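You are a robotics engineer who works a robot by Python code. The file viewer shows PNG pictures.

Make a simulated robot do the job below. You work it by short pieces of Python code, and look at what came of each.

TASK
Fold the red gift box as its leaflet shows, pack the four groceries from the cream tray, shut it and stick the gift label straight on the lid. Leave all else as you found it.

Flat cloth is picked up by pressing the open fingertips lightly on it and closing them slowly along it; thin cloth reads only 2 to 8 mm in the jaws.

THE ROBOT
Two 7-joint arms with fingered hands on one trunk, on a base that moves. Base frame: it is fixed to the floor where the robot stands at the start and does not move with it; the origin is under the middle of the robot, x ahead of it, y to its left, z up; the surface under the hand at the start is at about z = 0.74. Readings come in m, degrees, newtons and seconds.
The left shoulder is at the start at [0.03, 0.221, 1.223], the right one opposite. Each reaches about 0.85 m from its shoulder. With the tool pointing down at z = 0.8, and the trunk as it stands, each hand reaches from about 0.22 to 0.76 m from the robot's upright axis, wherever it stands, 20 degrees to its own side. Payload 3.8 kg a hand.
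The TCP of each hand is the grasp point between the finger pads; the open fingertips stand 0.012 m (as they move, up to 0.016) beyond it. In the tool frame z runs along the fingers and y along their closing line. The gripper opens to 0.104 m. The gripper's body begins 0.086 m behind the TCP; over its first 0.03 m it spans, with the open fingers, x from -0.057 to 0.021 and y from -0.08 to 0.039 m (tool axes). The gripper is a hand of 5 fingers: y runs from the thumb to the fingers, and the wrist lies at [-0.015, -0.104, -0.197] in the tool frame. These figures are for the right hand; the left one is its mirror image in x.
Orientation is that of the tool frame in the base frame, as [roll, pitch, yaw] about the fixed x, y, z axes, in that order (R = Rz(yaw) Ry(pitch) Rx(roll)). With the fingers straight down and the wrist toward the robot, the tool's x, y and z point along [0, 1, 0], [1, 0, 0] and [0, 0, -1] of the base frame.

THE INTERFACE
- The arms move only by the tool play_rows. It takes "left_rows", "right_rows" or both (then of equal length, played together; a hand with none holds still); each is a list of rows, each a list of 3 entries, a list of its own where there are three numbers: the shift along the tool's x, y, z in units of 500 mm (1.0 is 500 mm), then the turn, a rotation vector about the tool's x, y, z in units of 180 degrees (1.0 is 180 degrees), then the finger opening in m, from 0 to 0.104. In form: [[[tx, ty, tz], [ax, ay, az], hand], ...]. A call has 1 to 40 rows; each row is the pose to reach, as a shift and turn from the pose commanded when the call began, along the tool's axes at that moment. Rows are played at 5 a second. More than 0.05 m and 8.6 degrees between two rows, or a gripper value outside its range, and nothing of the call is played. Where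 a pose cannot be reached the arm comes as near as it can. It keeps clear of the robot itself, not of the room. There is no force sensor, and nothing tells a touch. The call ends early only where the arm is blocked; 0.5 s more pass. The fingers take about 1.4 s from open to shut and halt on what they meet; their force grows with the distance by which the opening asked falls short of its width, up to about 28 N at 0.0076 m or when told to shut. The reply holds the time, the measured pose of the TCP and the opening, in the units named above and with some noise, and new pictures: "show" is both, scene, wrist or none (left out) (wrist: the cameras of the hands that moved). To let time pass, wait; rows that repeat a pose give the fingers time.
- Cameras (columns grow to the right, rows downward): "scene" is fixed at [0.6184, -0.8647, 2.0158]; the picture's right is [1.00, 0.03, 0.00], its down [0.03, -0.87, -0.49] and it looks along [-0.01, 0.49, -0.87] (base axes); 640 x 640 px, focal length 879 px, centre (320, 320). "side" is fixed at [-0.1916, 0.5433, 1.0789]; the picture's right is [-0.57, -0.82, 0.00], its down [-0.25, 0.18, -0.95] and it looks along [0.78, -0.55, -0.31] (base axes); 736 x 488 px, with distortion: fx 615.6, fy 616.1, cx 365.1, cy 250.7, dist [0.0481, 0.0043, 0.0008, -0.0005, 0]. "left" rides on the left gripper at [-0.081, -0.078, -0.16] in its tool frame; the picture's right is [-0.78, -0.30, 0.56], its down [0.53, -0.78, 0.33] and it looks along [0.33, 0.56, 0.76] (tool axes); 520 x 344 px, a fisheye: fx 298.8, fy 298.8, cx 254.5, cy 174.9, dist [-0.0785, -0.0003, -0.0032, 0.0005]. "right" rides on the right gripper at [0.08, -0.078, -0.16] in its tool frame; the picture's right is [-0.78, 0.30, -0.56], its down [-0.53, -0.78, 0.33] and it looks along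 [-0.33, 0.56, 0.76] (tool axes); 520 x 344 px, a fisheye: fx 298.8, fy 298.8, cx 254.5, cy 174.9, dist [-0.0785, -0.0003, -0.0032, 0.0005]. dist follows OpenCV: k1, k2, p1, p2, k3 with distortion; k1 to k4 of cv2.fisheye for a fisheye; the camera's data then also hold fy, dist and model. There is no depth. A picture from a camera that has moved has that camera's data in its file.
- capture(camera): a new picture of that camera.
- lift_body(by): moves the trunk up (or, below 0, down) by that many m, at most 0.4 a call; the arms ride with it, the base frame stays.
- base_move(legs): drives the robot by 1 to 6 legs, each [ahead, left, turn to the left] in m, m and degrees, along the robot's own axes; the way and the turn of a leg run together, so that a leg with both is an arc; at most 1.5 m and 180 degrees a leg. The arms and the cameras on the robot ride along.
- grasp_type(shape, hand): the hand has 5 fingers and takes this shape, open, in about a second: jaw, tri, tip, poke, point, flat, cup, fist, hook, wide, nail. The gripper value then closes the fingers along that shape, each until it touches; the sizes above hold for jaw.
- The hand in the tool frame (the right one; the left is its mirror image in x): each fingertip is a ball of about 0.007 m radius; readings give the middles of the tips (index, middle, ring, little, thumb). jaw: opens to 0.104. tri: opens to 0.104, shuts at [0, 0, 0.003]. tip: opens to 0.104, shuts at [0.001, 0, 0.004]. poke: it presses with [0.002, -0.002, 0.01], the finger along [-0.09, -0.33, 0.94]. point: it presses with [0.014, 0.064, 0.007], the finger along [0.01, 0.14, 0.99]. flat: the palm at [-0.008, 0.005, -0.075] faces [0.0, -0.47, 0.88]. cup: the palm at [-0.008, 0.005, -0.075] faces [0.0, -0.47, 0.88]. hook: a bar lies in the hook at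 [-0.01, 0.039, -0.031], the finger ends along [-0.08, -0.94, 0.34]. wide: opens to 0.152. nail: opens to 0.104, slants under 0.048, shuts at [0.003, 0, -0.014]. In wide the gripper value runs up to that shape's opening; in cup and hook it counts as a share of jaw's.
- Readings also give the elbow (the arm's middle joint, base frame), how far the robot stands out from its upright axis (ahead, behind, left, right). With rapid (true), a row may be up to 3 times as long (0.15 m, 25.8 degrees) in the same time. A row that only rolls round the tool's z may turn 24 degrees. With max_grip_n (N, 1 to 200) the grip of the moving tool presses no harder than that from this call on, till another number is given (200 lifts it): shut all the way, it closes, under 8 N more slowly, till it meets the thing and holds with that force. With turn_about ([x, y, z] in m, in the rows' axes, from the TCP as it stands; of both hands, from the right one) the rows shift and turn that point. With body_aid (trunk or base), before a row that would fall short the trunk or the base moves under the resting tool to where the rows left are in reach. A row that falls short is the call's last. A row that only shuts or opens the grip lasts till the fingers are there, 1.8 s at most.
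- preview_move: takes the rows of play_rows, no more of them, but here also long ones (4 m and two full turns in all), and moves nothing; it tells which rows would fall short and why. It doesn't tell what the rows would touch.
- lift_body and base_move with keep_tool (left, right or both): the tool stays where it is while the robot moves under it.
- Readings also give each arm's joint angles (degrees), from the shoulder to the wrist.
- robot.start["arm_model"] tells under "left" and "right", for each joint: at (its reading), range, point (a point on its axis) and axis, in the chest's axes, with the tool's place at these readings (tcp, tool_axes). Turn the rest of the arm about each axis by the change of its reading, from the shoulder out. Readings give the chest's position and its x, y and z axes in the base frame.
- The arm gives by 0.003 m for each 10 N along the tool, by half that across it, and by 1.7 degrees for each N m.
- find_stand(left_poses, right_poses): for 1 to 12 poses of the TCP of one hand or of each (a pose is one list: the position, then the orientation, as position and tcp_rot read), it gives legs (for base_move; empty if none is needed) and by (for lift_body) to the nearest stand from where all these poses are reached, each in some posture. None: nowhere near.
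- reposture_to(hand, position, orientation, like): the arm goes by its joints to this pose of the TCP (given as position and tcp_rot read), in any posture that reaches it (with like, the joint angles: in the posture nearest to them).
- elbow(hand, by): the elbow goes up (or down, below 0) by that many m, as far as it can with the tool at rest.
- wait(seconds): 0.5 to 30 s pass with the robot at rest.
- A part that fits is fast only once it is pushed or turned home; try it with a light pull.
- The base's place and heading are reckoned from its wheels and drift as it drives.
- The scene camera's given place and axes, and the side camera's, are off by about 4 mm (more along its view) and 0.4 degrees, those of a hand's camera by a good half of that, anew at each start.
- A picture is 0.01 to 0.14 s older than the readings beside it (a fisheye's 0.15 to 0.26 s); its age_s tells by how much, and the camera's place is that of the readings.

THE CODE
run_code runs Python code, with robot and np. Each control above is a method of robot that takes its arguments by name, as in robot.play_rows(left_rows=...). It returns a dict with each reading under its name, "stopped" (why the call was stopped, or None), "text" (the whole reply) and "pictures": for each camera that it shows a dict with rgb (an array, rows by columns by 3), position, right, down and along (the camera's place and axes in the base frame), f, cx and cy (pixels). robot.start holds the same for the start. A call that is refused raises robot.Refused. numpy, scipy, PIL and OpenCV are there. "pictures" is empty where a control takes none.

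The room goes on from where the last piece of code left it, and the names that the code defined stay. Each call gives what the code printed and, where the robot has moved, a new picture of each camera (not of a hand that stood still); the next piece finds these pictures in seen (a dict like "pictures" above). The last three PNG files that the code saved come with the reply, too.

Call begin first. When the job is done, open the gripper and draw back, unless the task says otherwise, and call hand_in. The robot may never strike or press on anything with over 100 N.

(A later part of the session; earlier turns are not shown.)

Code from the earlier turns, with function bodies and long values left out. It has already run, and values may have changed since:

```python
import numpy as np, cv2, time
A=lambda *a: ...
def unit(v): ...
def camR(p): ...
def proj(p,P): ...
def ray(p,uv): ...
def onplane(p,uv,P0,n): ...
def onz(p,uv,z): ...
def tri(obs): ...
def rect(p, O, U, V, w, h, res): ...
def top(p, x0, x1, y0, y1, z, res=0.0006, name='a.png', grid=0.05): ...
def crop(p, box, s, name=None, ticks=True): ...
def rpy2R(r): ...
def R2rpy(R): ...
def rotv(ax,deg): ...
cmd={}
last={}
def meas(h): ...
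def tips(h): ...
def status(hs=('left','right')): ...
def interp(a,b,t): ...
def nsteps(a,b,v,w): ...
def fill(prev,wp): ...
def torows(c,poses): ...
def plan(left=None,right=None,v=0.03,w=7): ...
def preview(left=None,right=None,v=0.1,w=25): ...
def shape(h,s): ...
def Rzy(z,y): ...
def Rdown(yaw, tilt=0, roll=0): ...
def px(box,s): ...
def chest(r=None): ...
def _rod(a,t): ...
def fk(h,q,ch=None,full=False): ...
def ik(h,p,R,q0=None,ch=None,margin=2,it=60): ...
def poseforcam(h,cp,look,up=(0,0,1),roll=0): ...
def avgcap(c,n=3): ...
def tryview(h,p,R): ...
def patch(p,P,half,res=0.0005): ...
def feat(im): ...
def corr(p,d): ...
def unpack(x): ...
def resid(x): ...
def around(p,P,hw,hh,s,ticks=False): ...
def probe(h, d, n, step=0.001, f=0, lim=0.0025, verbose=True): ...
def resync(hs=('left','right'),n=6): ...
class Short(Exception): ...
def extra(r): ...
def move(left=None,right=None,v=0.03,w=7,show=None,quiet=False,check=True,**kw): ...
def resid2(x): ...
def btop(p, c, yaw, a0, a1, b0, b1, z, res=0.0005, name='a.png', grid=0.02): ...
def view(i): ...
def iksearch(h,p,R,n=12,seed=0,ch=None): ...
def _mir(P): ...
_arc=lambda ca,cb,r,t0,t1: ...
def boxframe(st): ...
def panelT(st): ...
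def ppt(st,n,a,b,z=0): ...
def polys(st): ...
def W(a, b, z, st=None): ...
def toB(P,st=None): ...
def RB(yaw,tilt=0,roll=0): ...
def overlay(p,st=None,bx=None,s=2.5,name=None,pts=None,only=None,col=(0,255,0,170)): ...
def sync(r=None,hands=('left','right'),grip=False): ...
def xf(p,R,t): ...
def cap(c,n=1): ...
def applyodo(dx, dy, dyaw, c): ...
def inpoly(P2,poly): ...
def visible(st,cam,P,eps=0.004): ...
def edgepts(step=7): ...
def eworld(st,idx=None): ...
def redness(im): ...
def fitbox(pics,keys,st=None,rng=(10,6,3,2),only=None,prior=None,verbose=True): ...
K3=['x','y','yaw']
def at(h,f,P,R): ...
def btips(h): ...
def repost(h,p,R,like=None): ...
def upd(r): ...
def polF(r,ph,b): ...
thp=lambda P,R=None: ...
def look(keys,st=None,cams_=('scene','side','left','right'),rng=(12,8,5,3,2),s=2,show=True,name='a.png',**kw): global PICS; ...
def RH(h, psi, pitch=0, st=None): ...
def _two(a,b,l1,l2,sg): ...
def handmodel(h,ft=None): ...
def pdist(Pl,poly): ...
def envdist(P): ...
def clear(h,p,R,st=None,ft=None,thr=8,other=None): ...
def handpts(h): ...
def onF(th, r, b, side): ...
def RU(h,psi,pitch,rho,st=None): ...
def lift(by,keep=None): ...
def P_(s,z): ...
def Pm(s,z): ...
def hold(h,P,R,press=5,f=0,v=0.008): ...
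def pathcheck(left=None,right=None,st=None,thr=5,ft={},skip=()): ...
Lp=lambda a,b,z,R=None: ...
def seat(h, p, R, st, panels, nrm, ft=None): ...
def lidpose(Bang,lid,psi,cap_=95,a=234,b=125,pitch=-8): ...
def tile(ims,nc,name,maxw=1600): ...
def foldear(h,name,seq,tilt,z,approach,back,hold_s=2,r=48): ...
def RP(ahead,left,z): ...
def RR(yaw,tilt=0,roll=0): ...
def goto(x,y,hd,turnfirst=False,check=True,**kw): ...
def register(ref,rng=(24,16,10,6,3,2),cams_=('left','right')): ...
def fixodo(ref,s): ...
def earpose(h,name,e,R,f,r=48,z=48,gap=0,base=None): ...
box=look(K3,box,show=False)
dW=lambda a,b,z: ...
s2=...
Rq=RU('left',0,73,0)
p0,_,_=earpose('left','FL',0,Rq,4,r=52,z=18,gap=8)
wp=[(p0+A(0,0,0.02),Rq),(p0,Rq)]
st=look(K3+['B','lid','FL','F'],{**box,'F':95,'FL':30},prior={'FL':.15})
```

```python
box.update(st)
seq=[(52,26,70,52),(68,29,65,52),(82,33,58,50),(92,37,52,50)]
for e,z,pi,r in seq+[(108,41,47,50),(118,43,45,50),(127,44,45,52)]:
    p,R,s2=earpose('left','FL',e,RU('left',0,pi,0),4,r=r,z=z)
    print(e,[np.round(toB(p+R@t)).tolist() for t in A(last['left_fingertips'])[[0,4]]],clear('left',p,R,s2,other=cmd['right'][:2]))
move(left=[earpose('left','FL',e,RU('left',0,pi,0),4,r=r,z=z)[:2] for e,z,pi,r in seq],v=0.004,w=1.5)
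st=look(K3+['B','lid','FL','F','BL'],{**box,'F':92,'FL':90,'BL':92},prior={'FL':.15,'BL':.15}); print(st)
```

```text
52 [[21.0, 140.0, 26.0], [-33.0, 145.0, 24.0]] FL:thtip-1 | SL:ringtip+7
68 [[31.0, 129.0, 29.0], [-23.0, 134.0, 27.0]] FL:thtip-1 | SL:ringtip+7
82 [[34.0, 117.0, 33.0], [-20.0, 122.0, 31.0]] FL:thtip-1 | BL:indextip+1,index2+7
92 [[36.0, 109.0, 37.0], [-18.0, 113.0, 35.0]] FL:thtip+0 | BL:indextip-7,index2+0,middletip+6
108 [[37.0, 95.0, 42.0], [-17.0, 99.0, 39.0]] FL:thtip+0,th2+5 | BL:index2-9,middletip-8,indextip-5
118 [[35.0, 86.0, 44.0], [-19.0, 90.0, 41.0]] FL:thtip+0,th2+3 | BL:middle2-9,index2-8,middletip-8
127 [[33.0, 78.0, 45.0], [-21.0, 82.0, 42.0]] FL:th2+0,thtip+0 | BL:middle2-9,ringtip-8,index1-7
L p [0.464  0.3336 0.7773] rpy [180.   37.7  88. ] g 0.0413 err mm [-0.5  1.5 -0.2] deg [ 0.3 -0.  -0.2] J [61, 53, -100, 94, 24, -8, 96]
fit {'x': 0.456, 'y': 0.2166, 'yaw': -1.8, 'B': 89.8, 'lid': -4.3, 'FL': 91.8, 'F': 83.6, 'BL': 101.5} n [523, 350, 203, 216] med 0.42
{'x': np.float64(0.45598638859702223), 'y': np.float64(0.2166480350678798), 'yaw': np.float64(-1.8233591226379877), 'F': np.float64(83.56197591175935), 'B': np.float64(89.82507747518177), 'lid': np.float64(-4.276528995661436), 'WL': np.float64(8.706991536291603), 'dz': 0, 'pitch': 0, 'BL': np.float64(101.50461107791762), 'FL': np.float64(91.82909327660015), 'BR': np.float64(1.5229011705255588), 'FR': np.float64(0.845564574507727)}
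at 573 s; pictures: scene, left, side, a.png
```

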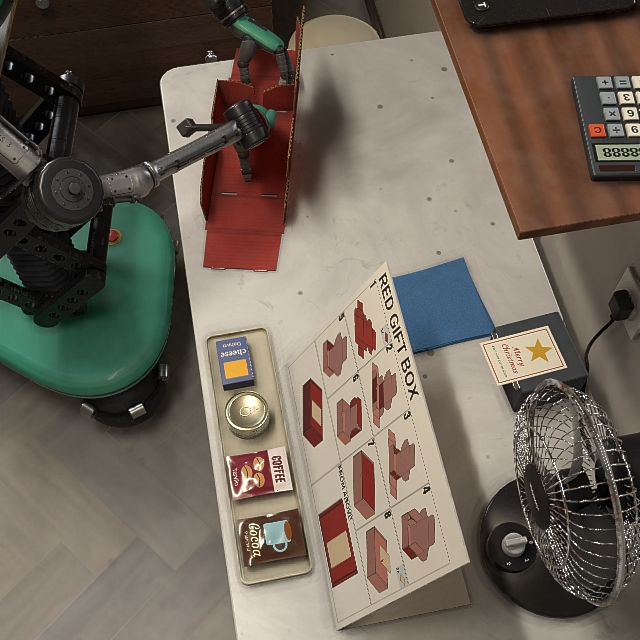

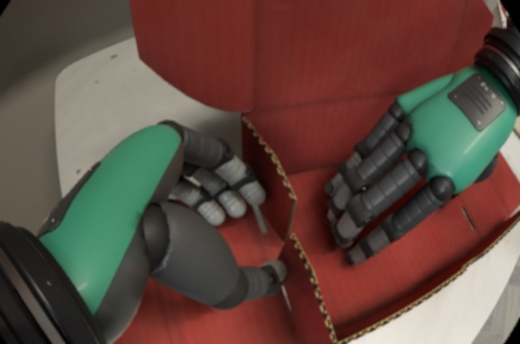

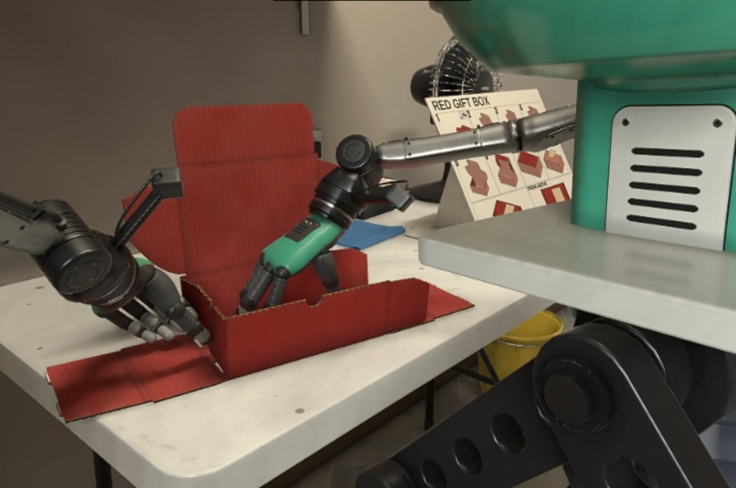

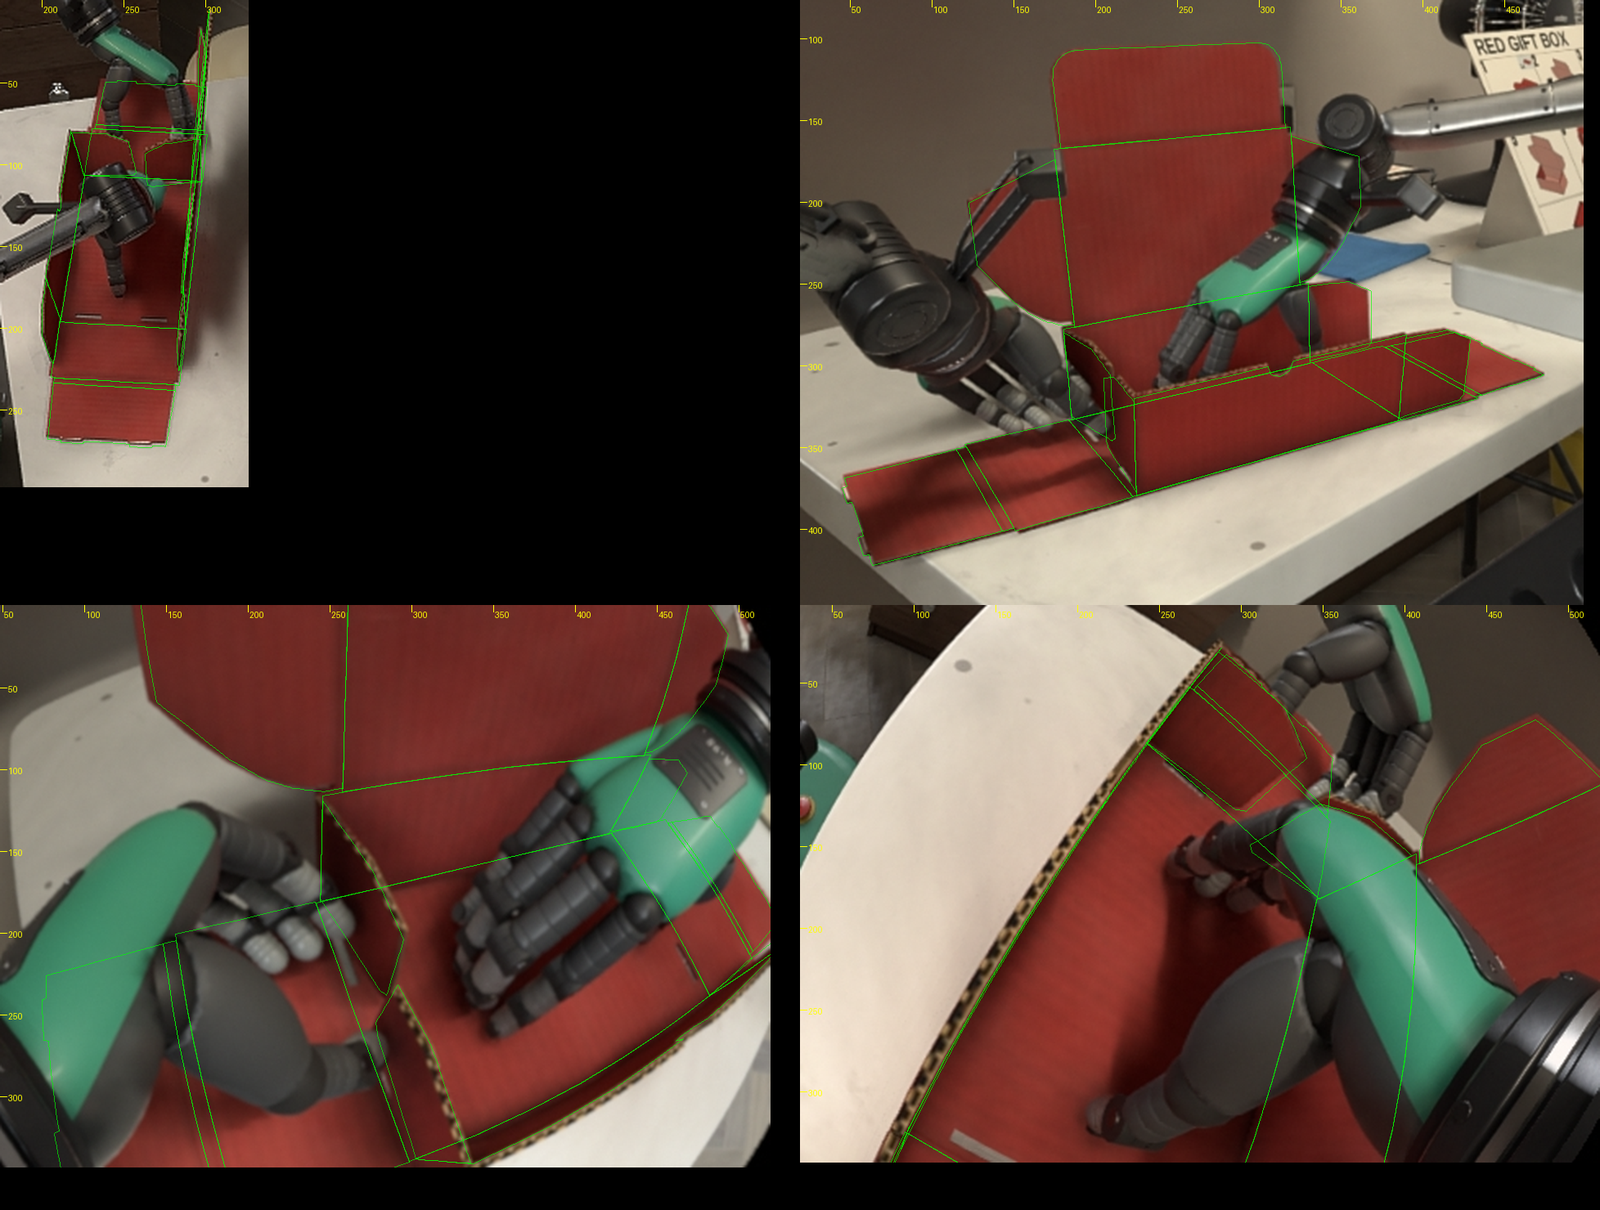

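```python
print(btips('left')[[0,4]])
R1=RU('left',3,48,0); R2=RU('left',5,45,0)
wp=[at('left',4,W(-21,100,34),R1),at('left',4,W(-26,85,34),R2)]
for p,R in wp: print([np.round(toB(p+R@t)).tolist() for t in A(last['left_fingertips'])], clear('left',p,R,{**box,'FL':125,'BL':125},other=cmd['right'][:2]))
move(left=wp,v=0.004,w=1.5)
robot.wait(seconds=1.0)
st=look(K3+['B','lid','FL','F','BL'],{**box,'F':88,'FL':125,'BL':125},prior={'FL':.15,'BL':.15},name='b.png'); print(st)
move(left=[at('left',4,W(-22,105,34),R1),at('left',4,W(-26,135,38),R1)],v=0.008)
st=look(K3+['B','lid','FL','F','BL'],{**box,'F':88,'FL':93,'BL':93},prior={'FL':.15,'BL':.15}); print(st)
```

```text
[[ 35.8 110.2  37.3]
 [-18.3 115.6  35.4]]
[[33.0, 98.0, 36.0], [33.0, 110.0, 25.0], [34.0, 124.0, 17.0], [35.0, 145.0, 15.0], [-21.0, 100.0, 34.0]] BL:indextip+7,index2+8 | SL:littletip+5,ringtip+6
[[28.0, 85.0, 37.0], [27.0, 96.0, 24.0], [28.0, 110.0, 15.0], [29.0, 131.0, 13.0], [-26.0, 85.0, 34.0]] table:littletip+6 | base:ringtip+5 | FL:th2-3,thtip-3 | BL:indextip-1,index2+1 | SL:littletip+3,ringtip+5
L p [0.4556 0.3084 0.7761] rpy [179.6  44.9  93. ] g 0.0417 err mm [0.4 2.4 0.3] deg [ 0.1 -0.3  0.1] J [42, 51, -80, 95, 15, -10, 101]
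fit {'x': 0.4541, 'y': 0.2186, 'yaw': -1.9, 'B': 88.4, 'lid': -4.3, 'FL': 129.5, 'F': 84.2, 'BL': 132.9} n [576, 330, 207, 193] med 0.35
{'x': np.float64(0.45411201037606547), 'y': np.float64(0.21860917173083283), 'yaw': np.float64(-1.923329445751788), 'F': np.float64(84.15842103487793), 'B': np.float64(88.35813557858339), 'lid': np.float64(-4.341681561551194), 'WL': np.float64(8.706991536291603), 'dz': 0, 'pitch': 0, 'BL': np.float64(132.93419460902425), 'FL': np.float64(129.45432647720082), 'BR': np.float64(1.5229011705255588), 'FR': np.float64(0.845564574507727)}
L p [0.4581 0.3578 0.782 ] rpy [-179.7   41.9   91.3] g 0.0405 err mm [1.  1.7 1.3] deg [ 0.1  0.2 -0.1] J [55, 57, -93, 95, 23, -5, 98]
fit {'x': 0.4542, 'y': 0.2172, 'yaw': -1.9, 'B': 87.4, 'lid': -3.6, 'FL': 95.1, 'F': 84.1, 'BL': 98.2} n [620, 371, 267, 220] med 0.44
{'x': np.float64(0.4542351283553309), 'y': np.float64(0.2172475368638683), 'yaw': np.float64(-1.8649086018613432), 'F': np.float64(84.0840796543087), 'B': np.float64(87.4031183115807), 'lid': np.float64(-3.6235011352242346), 'WL': np.float64(8.706991536291603), 'dz': 0, 'pitch': 0, 'BL': np.float64(98.18907454005691), 'FL': np.float64(95.11774267705876), 'BR': np.float64(1.5229011705255588), 'FR': np.float64(0.845564574507727)}
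at 583 s; pictures: scene, left, side, b.png, a.png
```

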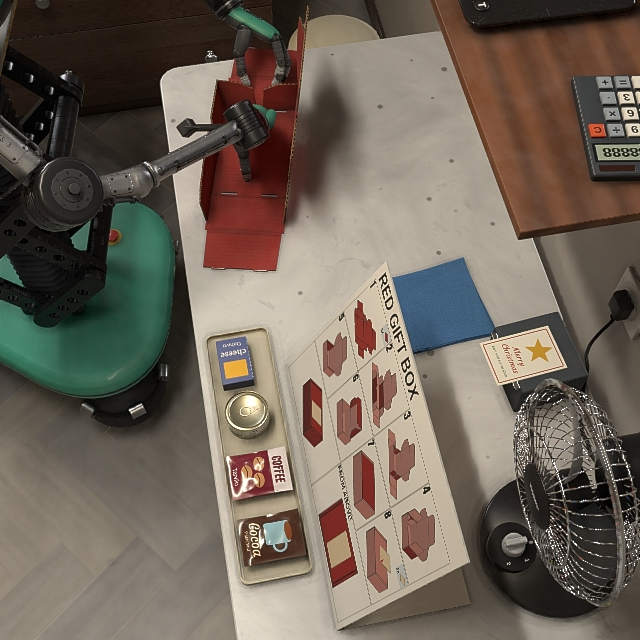

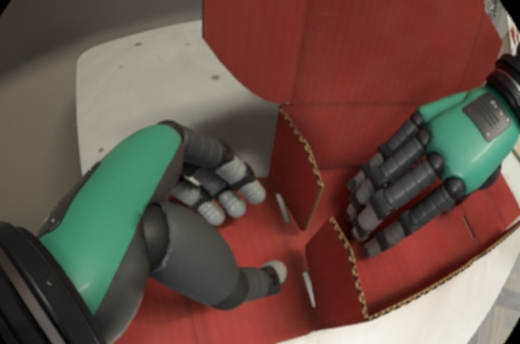

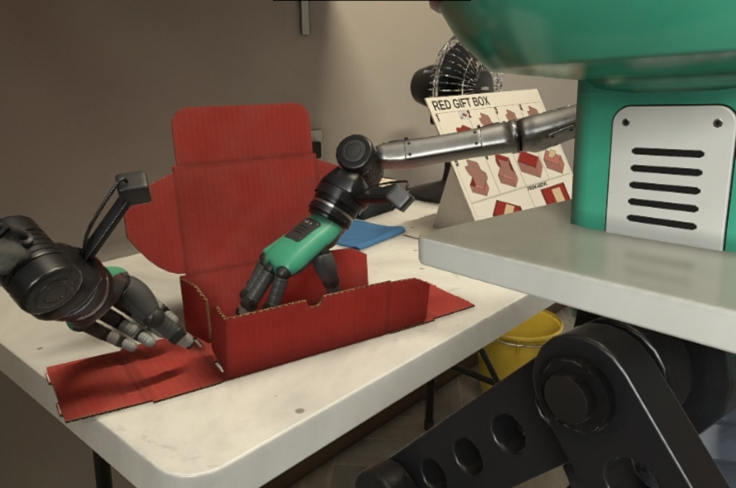

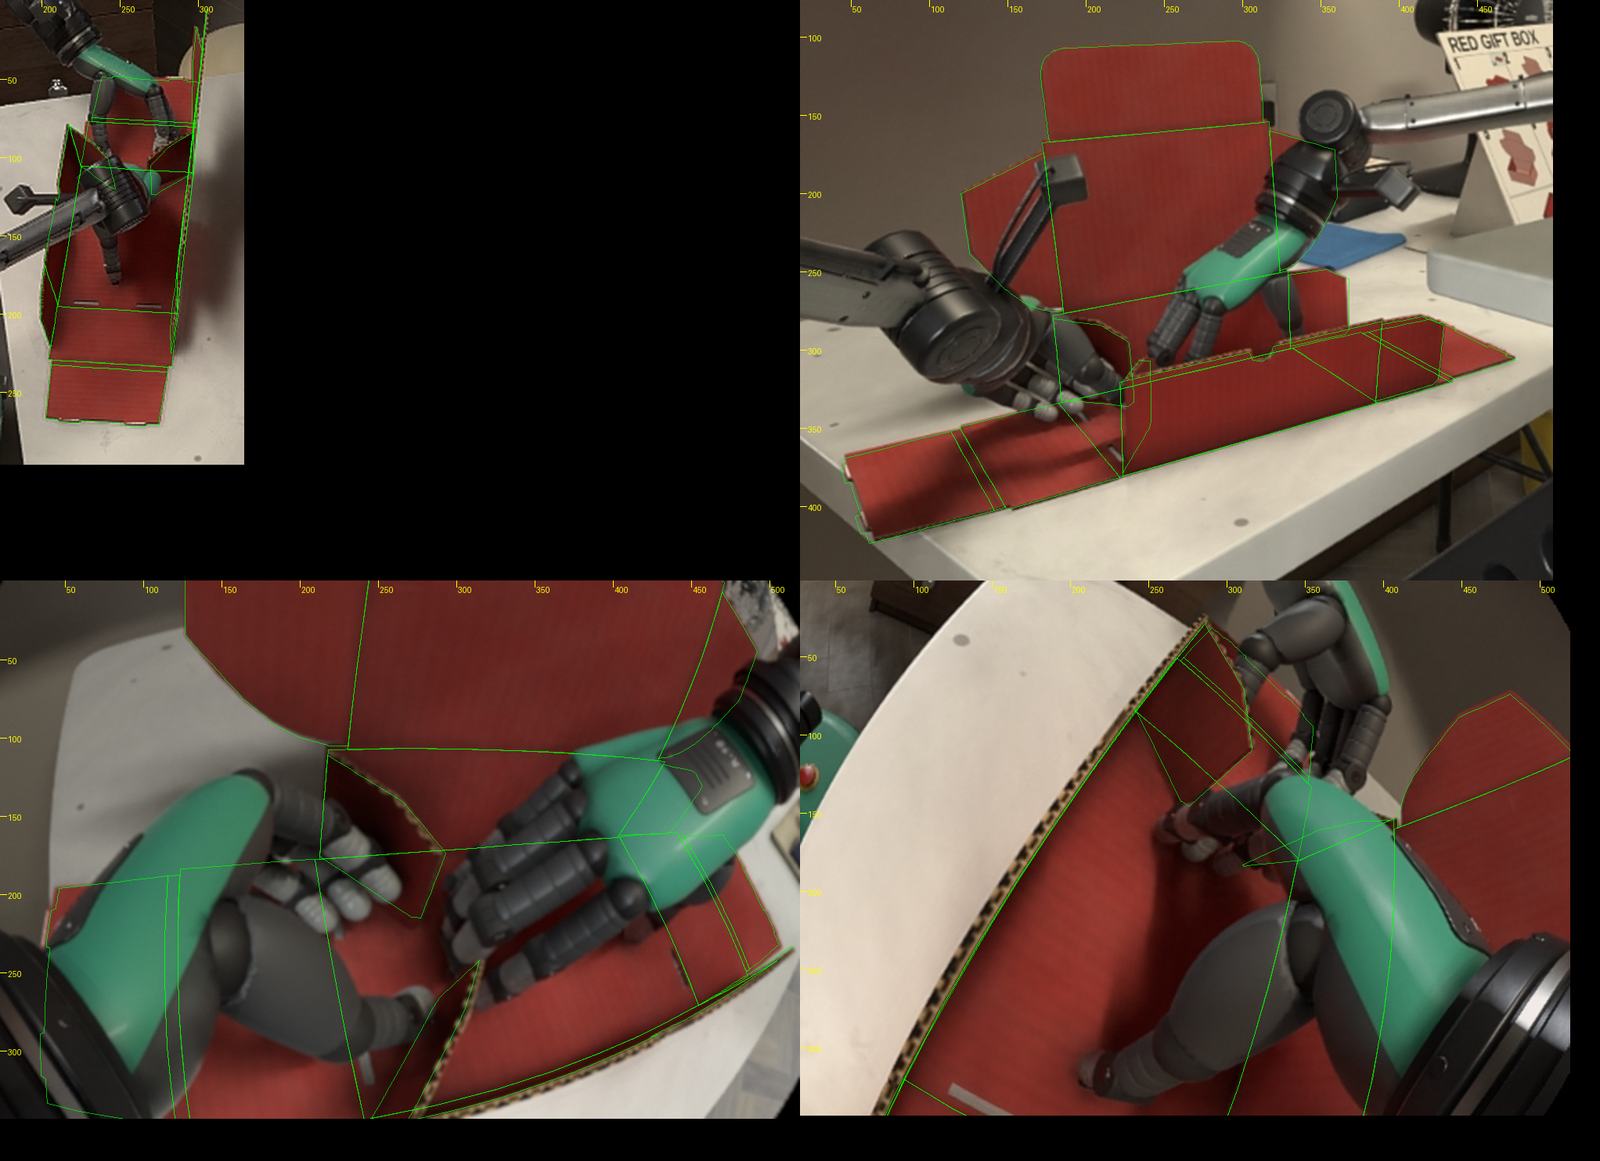

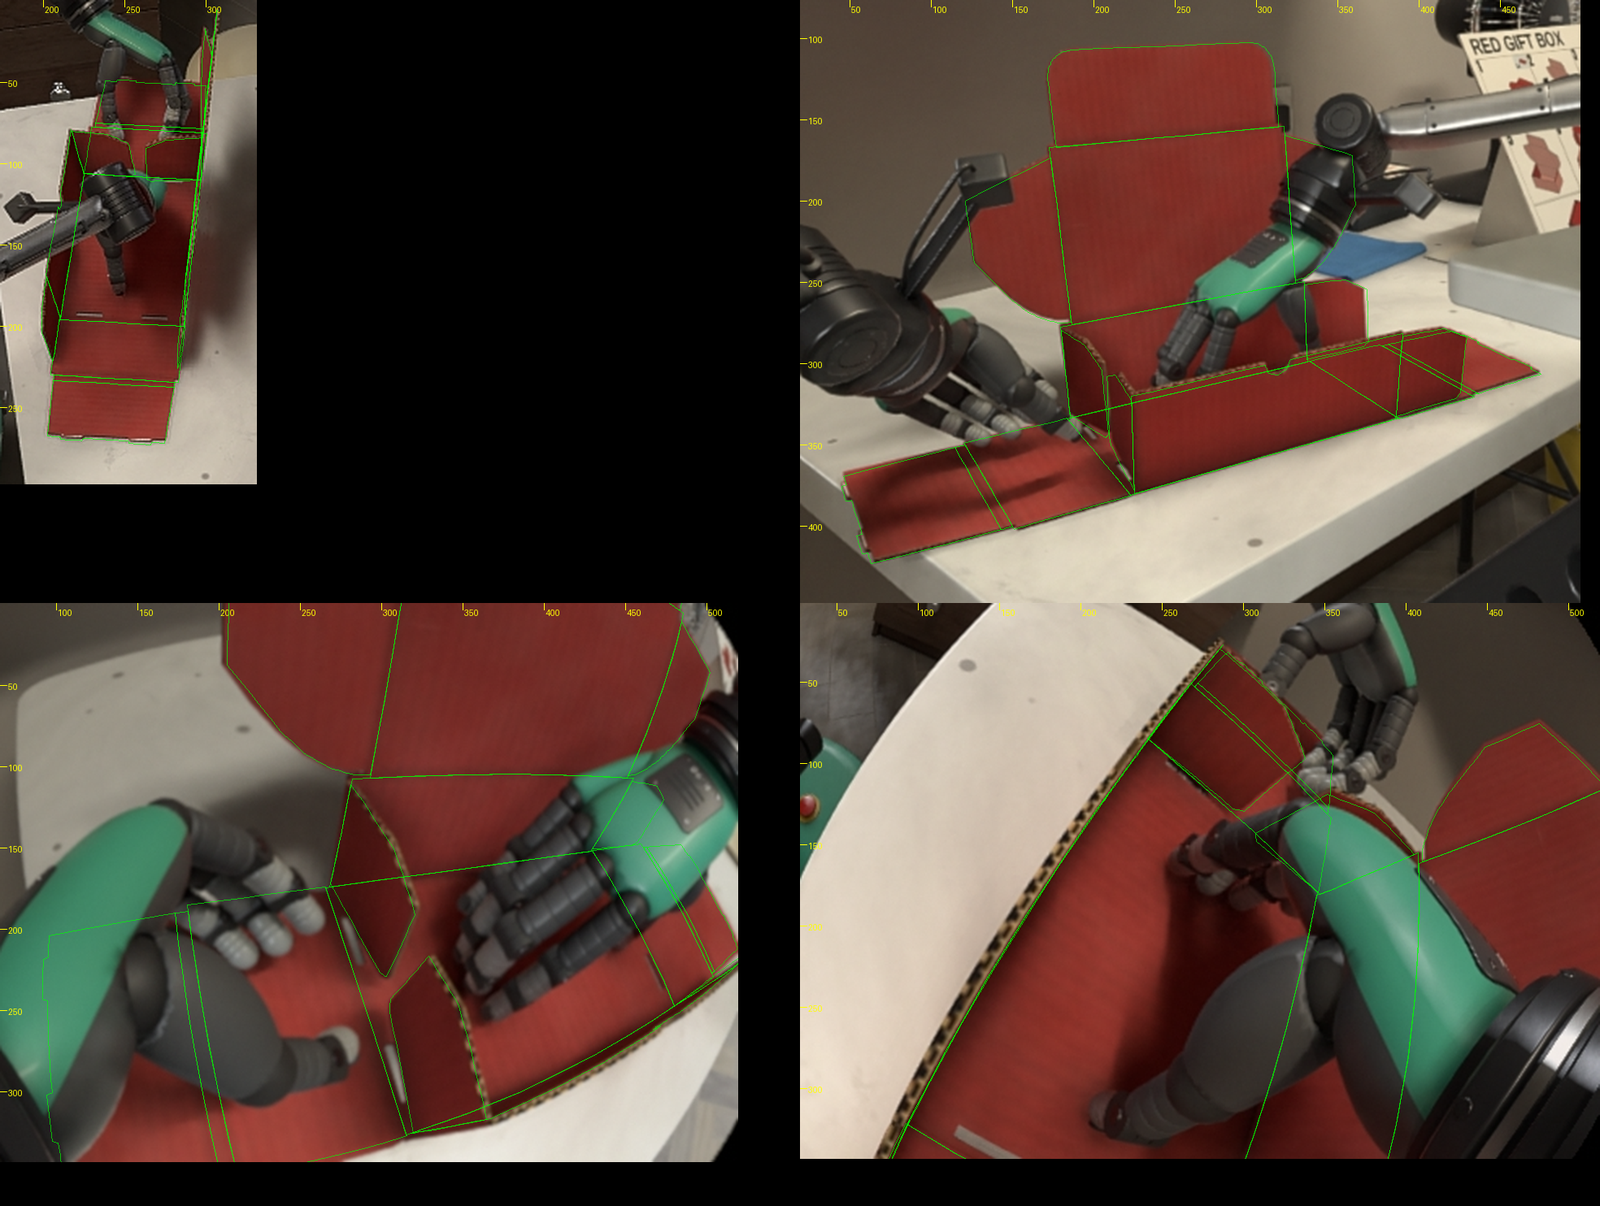

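```python
box.update(st)
Rr=RU('right',0,73,0)
pl=cmd['left'][0]; pr=cmd['right'][0]
L=[(W(0,170,60),cmd['left'][1]),(W(0,180,130),cmd['left'][1])]
pathcheck(left=L); move(left=L,v=0.02)
Rw=[(pr+A(0,0,0.015),),(W(-8,-10,130),RB(90,0))]
pathcheck(right=Rw)
move(right=Rw,v=0.015)
Rw=[(W(-25,-100,140),RB(60,0)),(W(-40,-170,130),Rr,0.04)]
pathcheck(right=Rw); print(preview(right=Rw))
RLh=RB(-90,1.0)
L=[(W(-10,150,140),RB(0,0),0.06),(W(-10,60,140),RB(-60,0),0.104),(W(-5,18,120),RLh)]
pathcheck(left=L); print(preview(left=L))
```

```text
check left {}
L p [0.4592 0.3979 0.8711] rpy [-179.7   41.9   91.5] g 0.0405 err mm [-0.9  0.7  0.6] deg [0.1 0.2 0.1] J [92, 66, -125, 106, 35, -2, 100]
check right {'table': (4, 'middletip+4,thtip+4', '1/16'), 'base': (1, 'middletip+1,thtip+1,indextip+2', '1/16')}
R p [0.4455 0.2073 0.8725] rpy [179.6   0.  178.1] g 0.1002 err mm [-0.4 -0.2  2. ] deg [ 0.4 -0.   0. ] J [52, 33, -61, 93, 80, -64, -41]
check right {}
{'stopped': None, 'text': 'every row is in reach\nright fingertips at the last pose, as now bent (base frame): [[0.467, 0.053, 0.87], [0.467, 0.037, 0.864], [0.467, 0.02, 0.863], [0.464, 0.0, 0.877], [0.35, 0.05, 0.869]]', 'every row is in reach': '', 'right fingertips at the last pose, as now bent (base frame)': [[0.467, 0.053, 0.87], [0.467, 0.037, 0.864], [0.467, 0.02, 0.863], [0.464, 0.0, 0.877], [0.35, 0.05, 0.869]], 'pictures': {}}
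check left {'otherhand': (-27, 'palm-27,th1-6,th2-6', '34/34')}
{'stopped': None, 'text': 'every row is in reach\nleft fingertips at the last pose, as now bent (base frame): [[0.441, 0.209, 0.857], [0.458, 0.208, 0.857], [0.475, 0.207, 0.861], [0.49, 0.205, 0.873], [0.449, 0.265, 0.857]]', 'every row is in reach': '', 'left fingertips at the last pose, as now bent (base frame)': [[0.441, 0.209, 0.857], [0.458, 0.208, 0.857], [0.475, 0.207, 0.861], [0.49, 0.205, 0.873], [0.449, 0.265, 0.857]], 'pictures': {}}
at 589 s; pictures: scene, right, left, side
```

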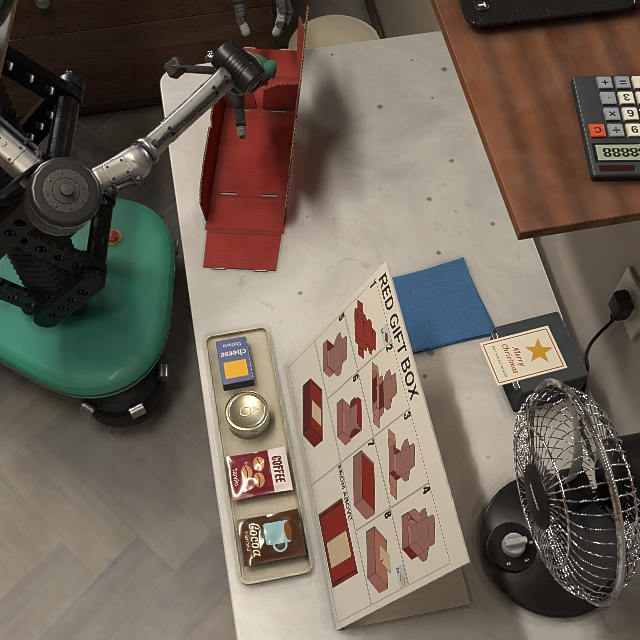

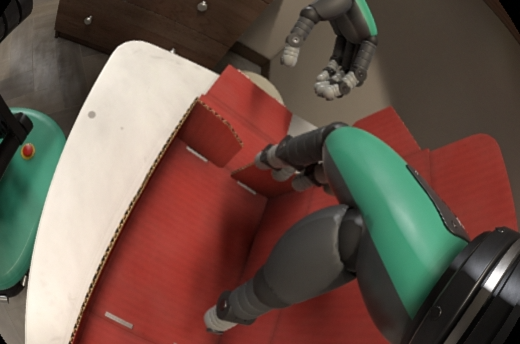

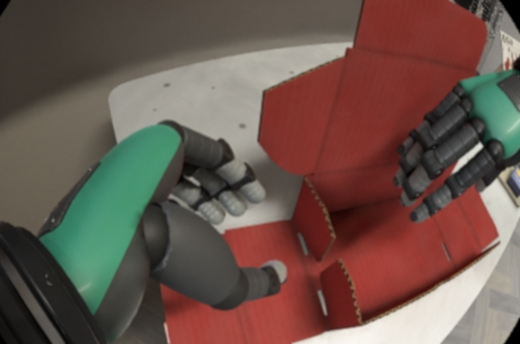

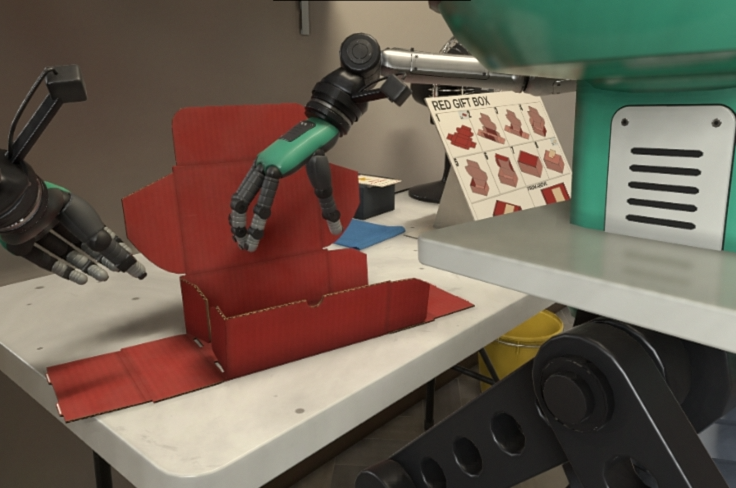

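```python
move(right=Rw)
pathcheck(left=L); move(left=L)
st=look(K3+['B','lid','FL','F','BL'],box,prior={'FL':.15,'BL':.15},show=False); print(st); box.update(st)
p,R=at('left',0,W(-12,-40,10.3),RLh)
pathcheck(left=[(p,R)])
print([np.round(toB(p+R@t)).tolist() for t in A(last['left_fingertips'])])
```

```text
R p [0.4083 0.0466 0.8711] rpy [-179.7  -17.2   87.8] g 0.0417 err mm [-0.4 -2.1  0.6] deg [ 0.2  0.3 -0.2] J [19, 68, -44, 129, 29, -53, 73]
check left {}
L p [0.4499 0.2358 0.8597] rpy [179.    0.1  -2. ] g 0.1029 err mm [ 0.   0.4 -0.8] deg [ 0.   0.1 -0.1] J [84, 32, -105, 85, 117, -44, -58]
fit {'x': 0.4532, 'y': 0.219, 'yaw': -1.8, 'B': 87.0, 'lid': -3.2, 'FL': 99.1, 'F': 84.7, 'BL': 100.8} n [541, 407, 240, 260] med 0.38
{'x': np.float64(0.4532083648299322), 'y': np.float64(0.21903300309107646), 'yaw': np.float64(-1.7932841070596002), 'F': np.float64(84.67963101676314), 'B': np.float64(87.00953462487986), 'lid': np.float64(-3.2260812880810392), 'WL': np.float64(8.706991536291603), 'dz': 0, 'pitch': 0, 'BL': np.float64(100.78055411012897), 'FL': np.float64(99.11414945057926), 'BR': np.float64(1.5229011705255588), 'FR': np.float64(0.845564574507727)}
check left {'table': (0, 'thtip+0,middletip+2,indextip+3', '14/14'), 'base': (-3, 'thtip-3,middletip-1,indextip+0', '14/14')}
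[[-12.0, -40.0, 10.0], [4.0, -42.0, 9.0], [22.0, -43.0, 12.0], [37.0, -40.0, 33.0], [-6.0, 76.0, 8.0]]
at 597 s; pictures: scene, right, left, side
```

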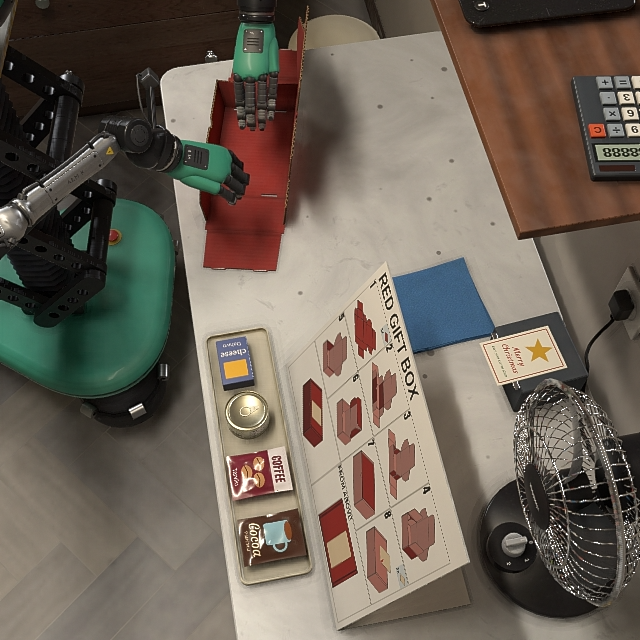

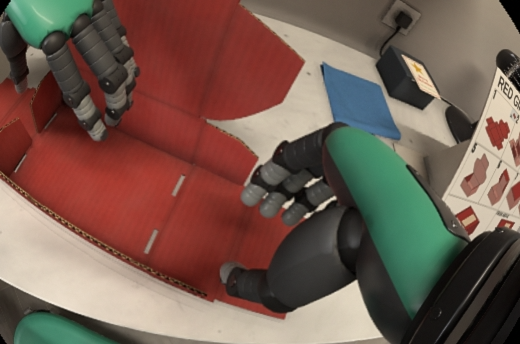

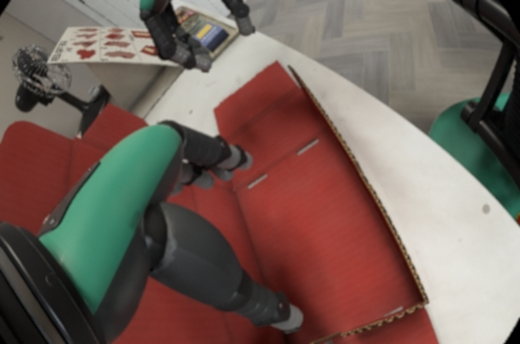

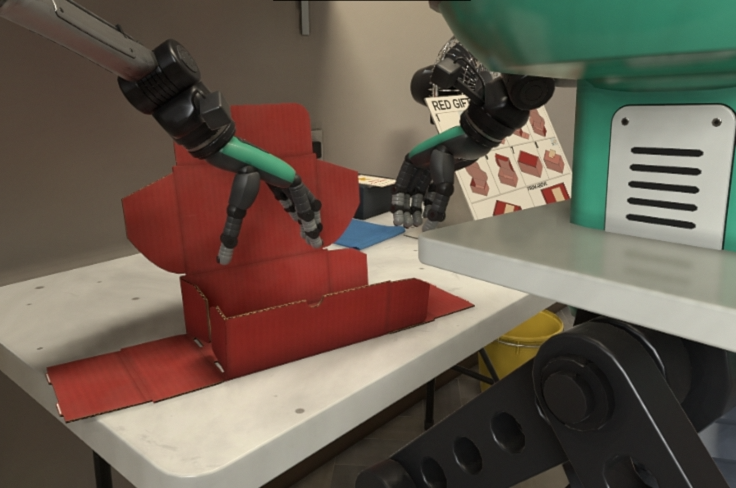

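```python
RLh=RB(-90,0.6)
hold('left',W(-12,-42,10.3),RLh,press=6.5)
print(btips('left'))
Rr=RU('right',0,73,0)
p0,_,_=earpose('right','FR',0,Rr,4,r=52,z=18,gap=10)
wp=[(p0+A(0,0,0.10),Rr),(p0,Rr)]
pathcheck(right=wp); print(preview(right=wp)['text'][:200])
for e,z in ((0,18),(18,20),(36,22),(52,24),(68,26)):
    p,R,s2=earpose('right','FR',e,Rr,4,r=52,z=z)
    print(e,[np.round(toB(p+R@t)).tolist() for t in A(last['right_fingertips'])[[0,4]]],clear('right',p,R,s2,other=cmd['left'][:2]))
```

```text
L p [0.449  0.2333 0.7517] rpy [178.7  -0.3  -1.8] g 0.1019 err mm [ 1.  -1.1  5.2] deg [-0.7 -0.3  0. ] J [70, 25, -103, 70, 118, -40, -71]
[[-10.9 -43.1   9.7]
 [  6.6 -45.    9.3]
 [ 22.7 -46.2  11.6]
 [ 38.4 -42.4  32.3]
 [ -5.5  74.5   7.8]]
check right {'table': (4, 'ringtip+4', '17/17'), 'SR': (2, 'middletip+2,ringtip+2', '17/17'), 'MR': (1, 'ringtip+1', '17/17'), 'IR': (2, 'ringtip+2', '17/17')}
every row is in reach
right fingertips at the last pose, as now bent (base frame): [[0.413, 0.068, 0.758], [0.413, 0.051, 0.753], [0.413, 0.034, 0.752], [0.415, 0.017, 0.759], [0.358, 0.063, 0.757]]
0 [[-25.0, -153.0, 18.0], [-80.0, -158.0, 17.0]] table:ringtip+5,middletip+6 | FR:thtip+0,th1+7 | SR:ringtip+2,middletip+3,indextip+8 | MR:ringtip+2 | IR:ringtip+3
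18 [[-9.0, -153.0, 22.0], [-64.0, -158.0, 21.0]] FR:thtip+0 | SR:ringtip+6,middletip+7 | MR:ringtip+6 | IR:ringtip+6
36 [[7.0, -148.0, 25.0], [-48.0, -153.0, 24.0]] FR:thtip+0
52 [[19.0, -140.0, 28.0], [-36.0, -145.0, 27.0]] FR:thtip+0
68 [[28.0, -128.0, 31.0], [-27.0, -134.0, 30.0]] FR:thtip-1,th2+6
at 600 s; pictures: scene, left, side
```

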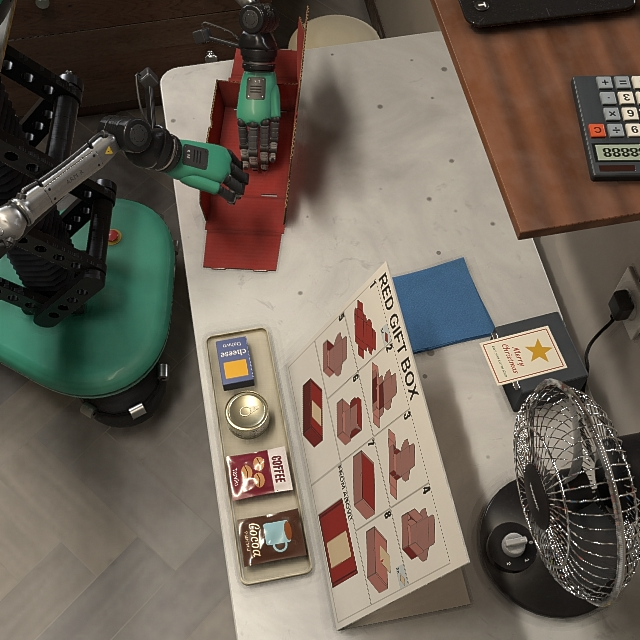

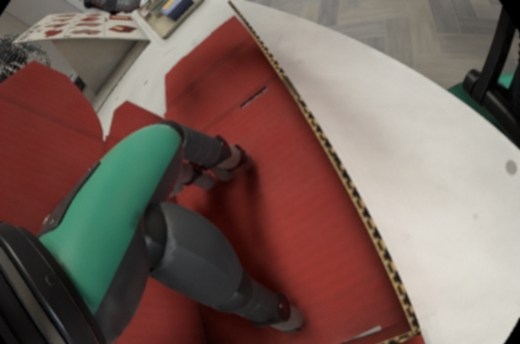

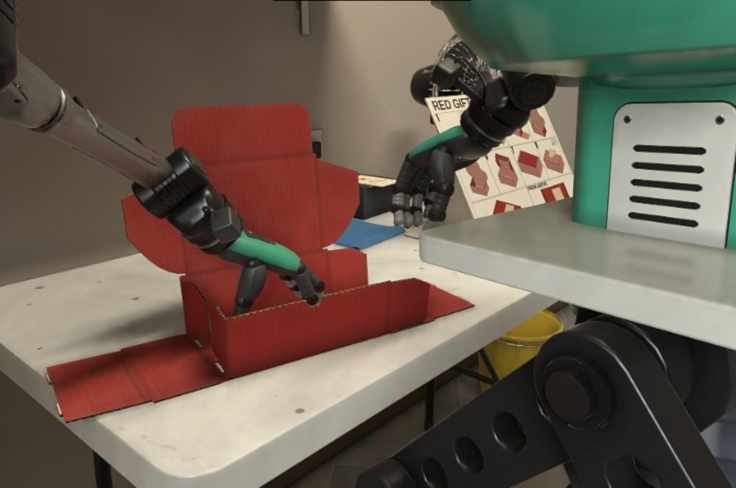

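```python
p0,_,_=earpose('right','FR',0,Rr,4,r=52,z=21,gap=10)
move(right=[(p0+A(0,0,0.10),Rr),(p0,Rr)],v=0.02)
move(right=[earpose('right','FR',e,Rr,4,r=52,z=z,base={**box,'F':f})[:2] for e,z,f in ((0,21,85),(18,22,89),(36,23,91))],v=0.003)
st=look(K3+['B','lid','FR','F'],{**box,'F':92,'FR':32},prior={'FR':.15}); print(st)
```

```text
R p [0.3871 0.0613 0.7639] rpy [-179.8  -17.2   87.9] g 0.0402 err mm [ 1.1 -0.9  1.5] deg [ 0.2  0.2 -0.2] J [10, 57, -49, 117, 11, -44, 76]
R p [0.43   0.0649 0.7668] rpy [-179.7  -17.1   88. ] g 0.0383 err mm [-0.6 -0.5  1. ] deg [ 0.1  0.3 -0.1] J [17, 53, -50, 110, 18, -45, 70]
fit {'x': 0.4539, 'y': 0.2178, 'yaw': -1.1, 'B': 87.1, 'lid': -3.5, 'FR': 34.4, 'F': 90.5} n [544, 393, 237, 161] med 0.49
{'x': np.float64(0.4538694749909599), 'y': np.float64(0.2177517590167962), 'yaw': np.float64(-1.140146665539325), 'F': np.float64(90.53637527936603), 'B': np.float64(87.10287087893202), 'lid': np.float64(-3.528938073820529), 'WL': np.float64(8.706991536291603), 'dz': 0, 'pitch': 0, 'BL': np.float64(100.78055411012897), 'FL': np.float64(99.11414945057926), 'BR': np.float64(1.5229011705255588), 'FR': np.float64(34.36220028587757)}
at 607 s; pictures: scene, right, left, side, a.png
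```

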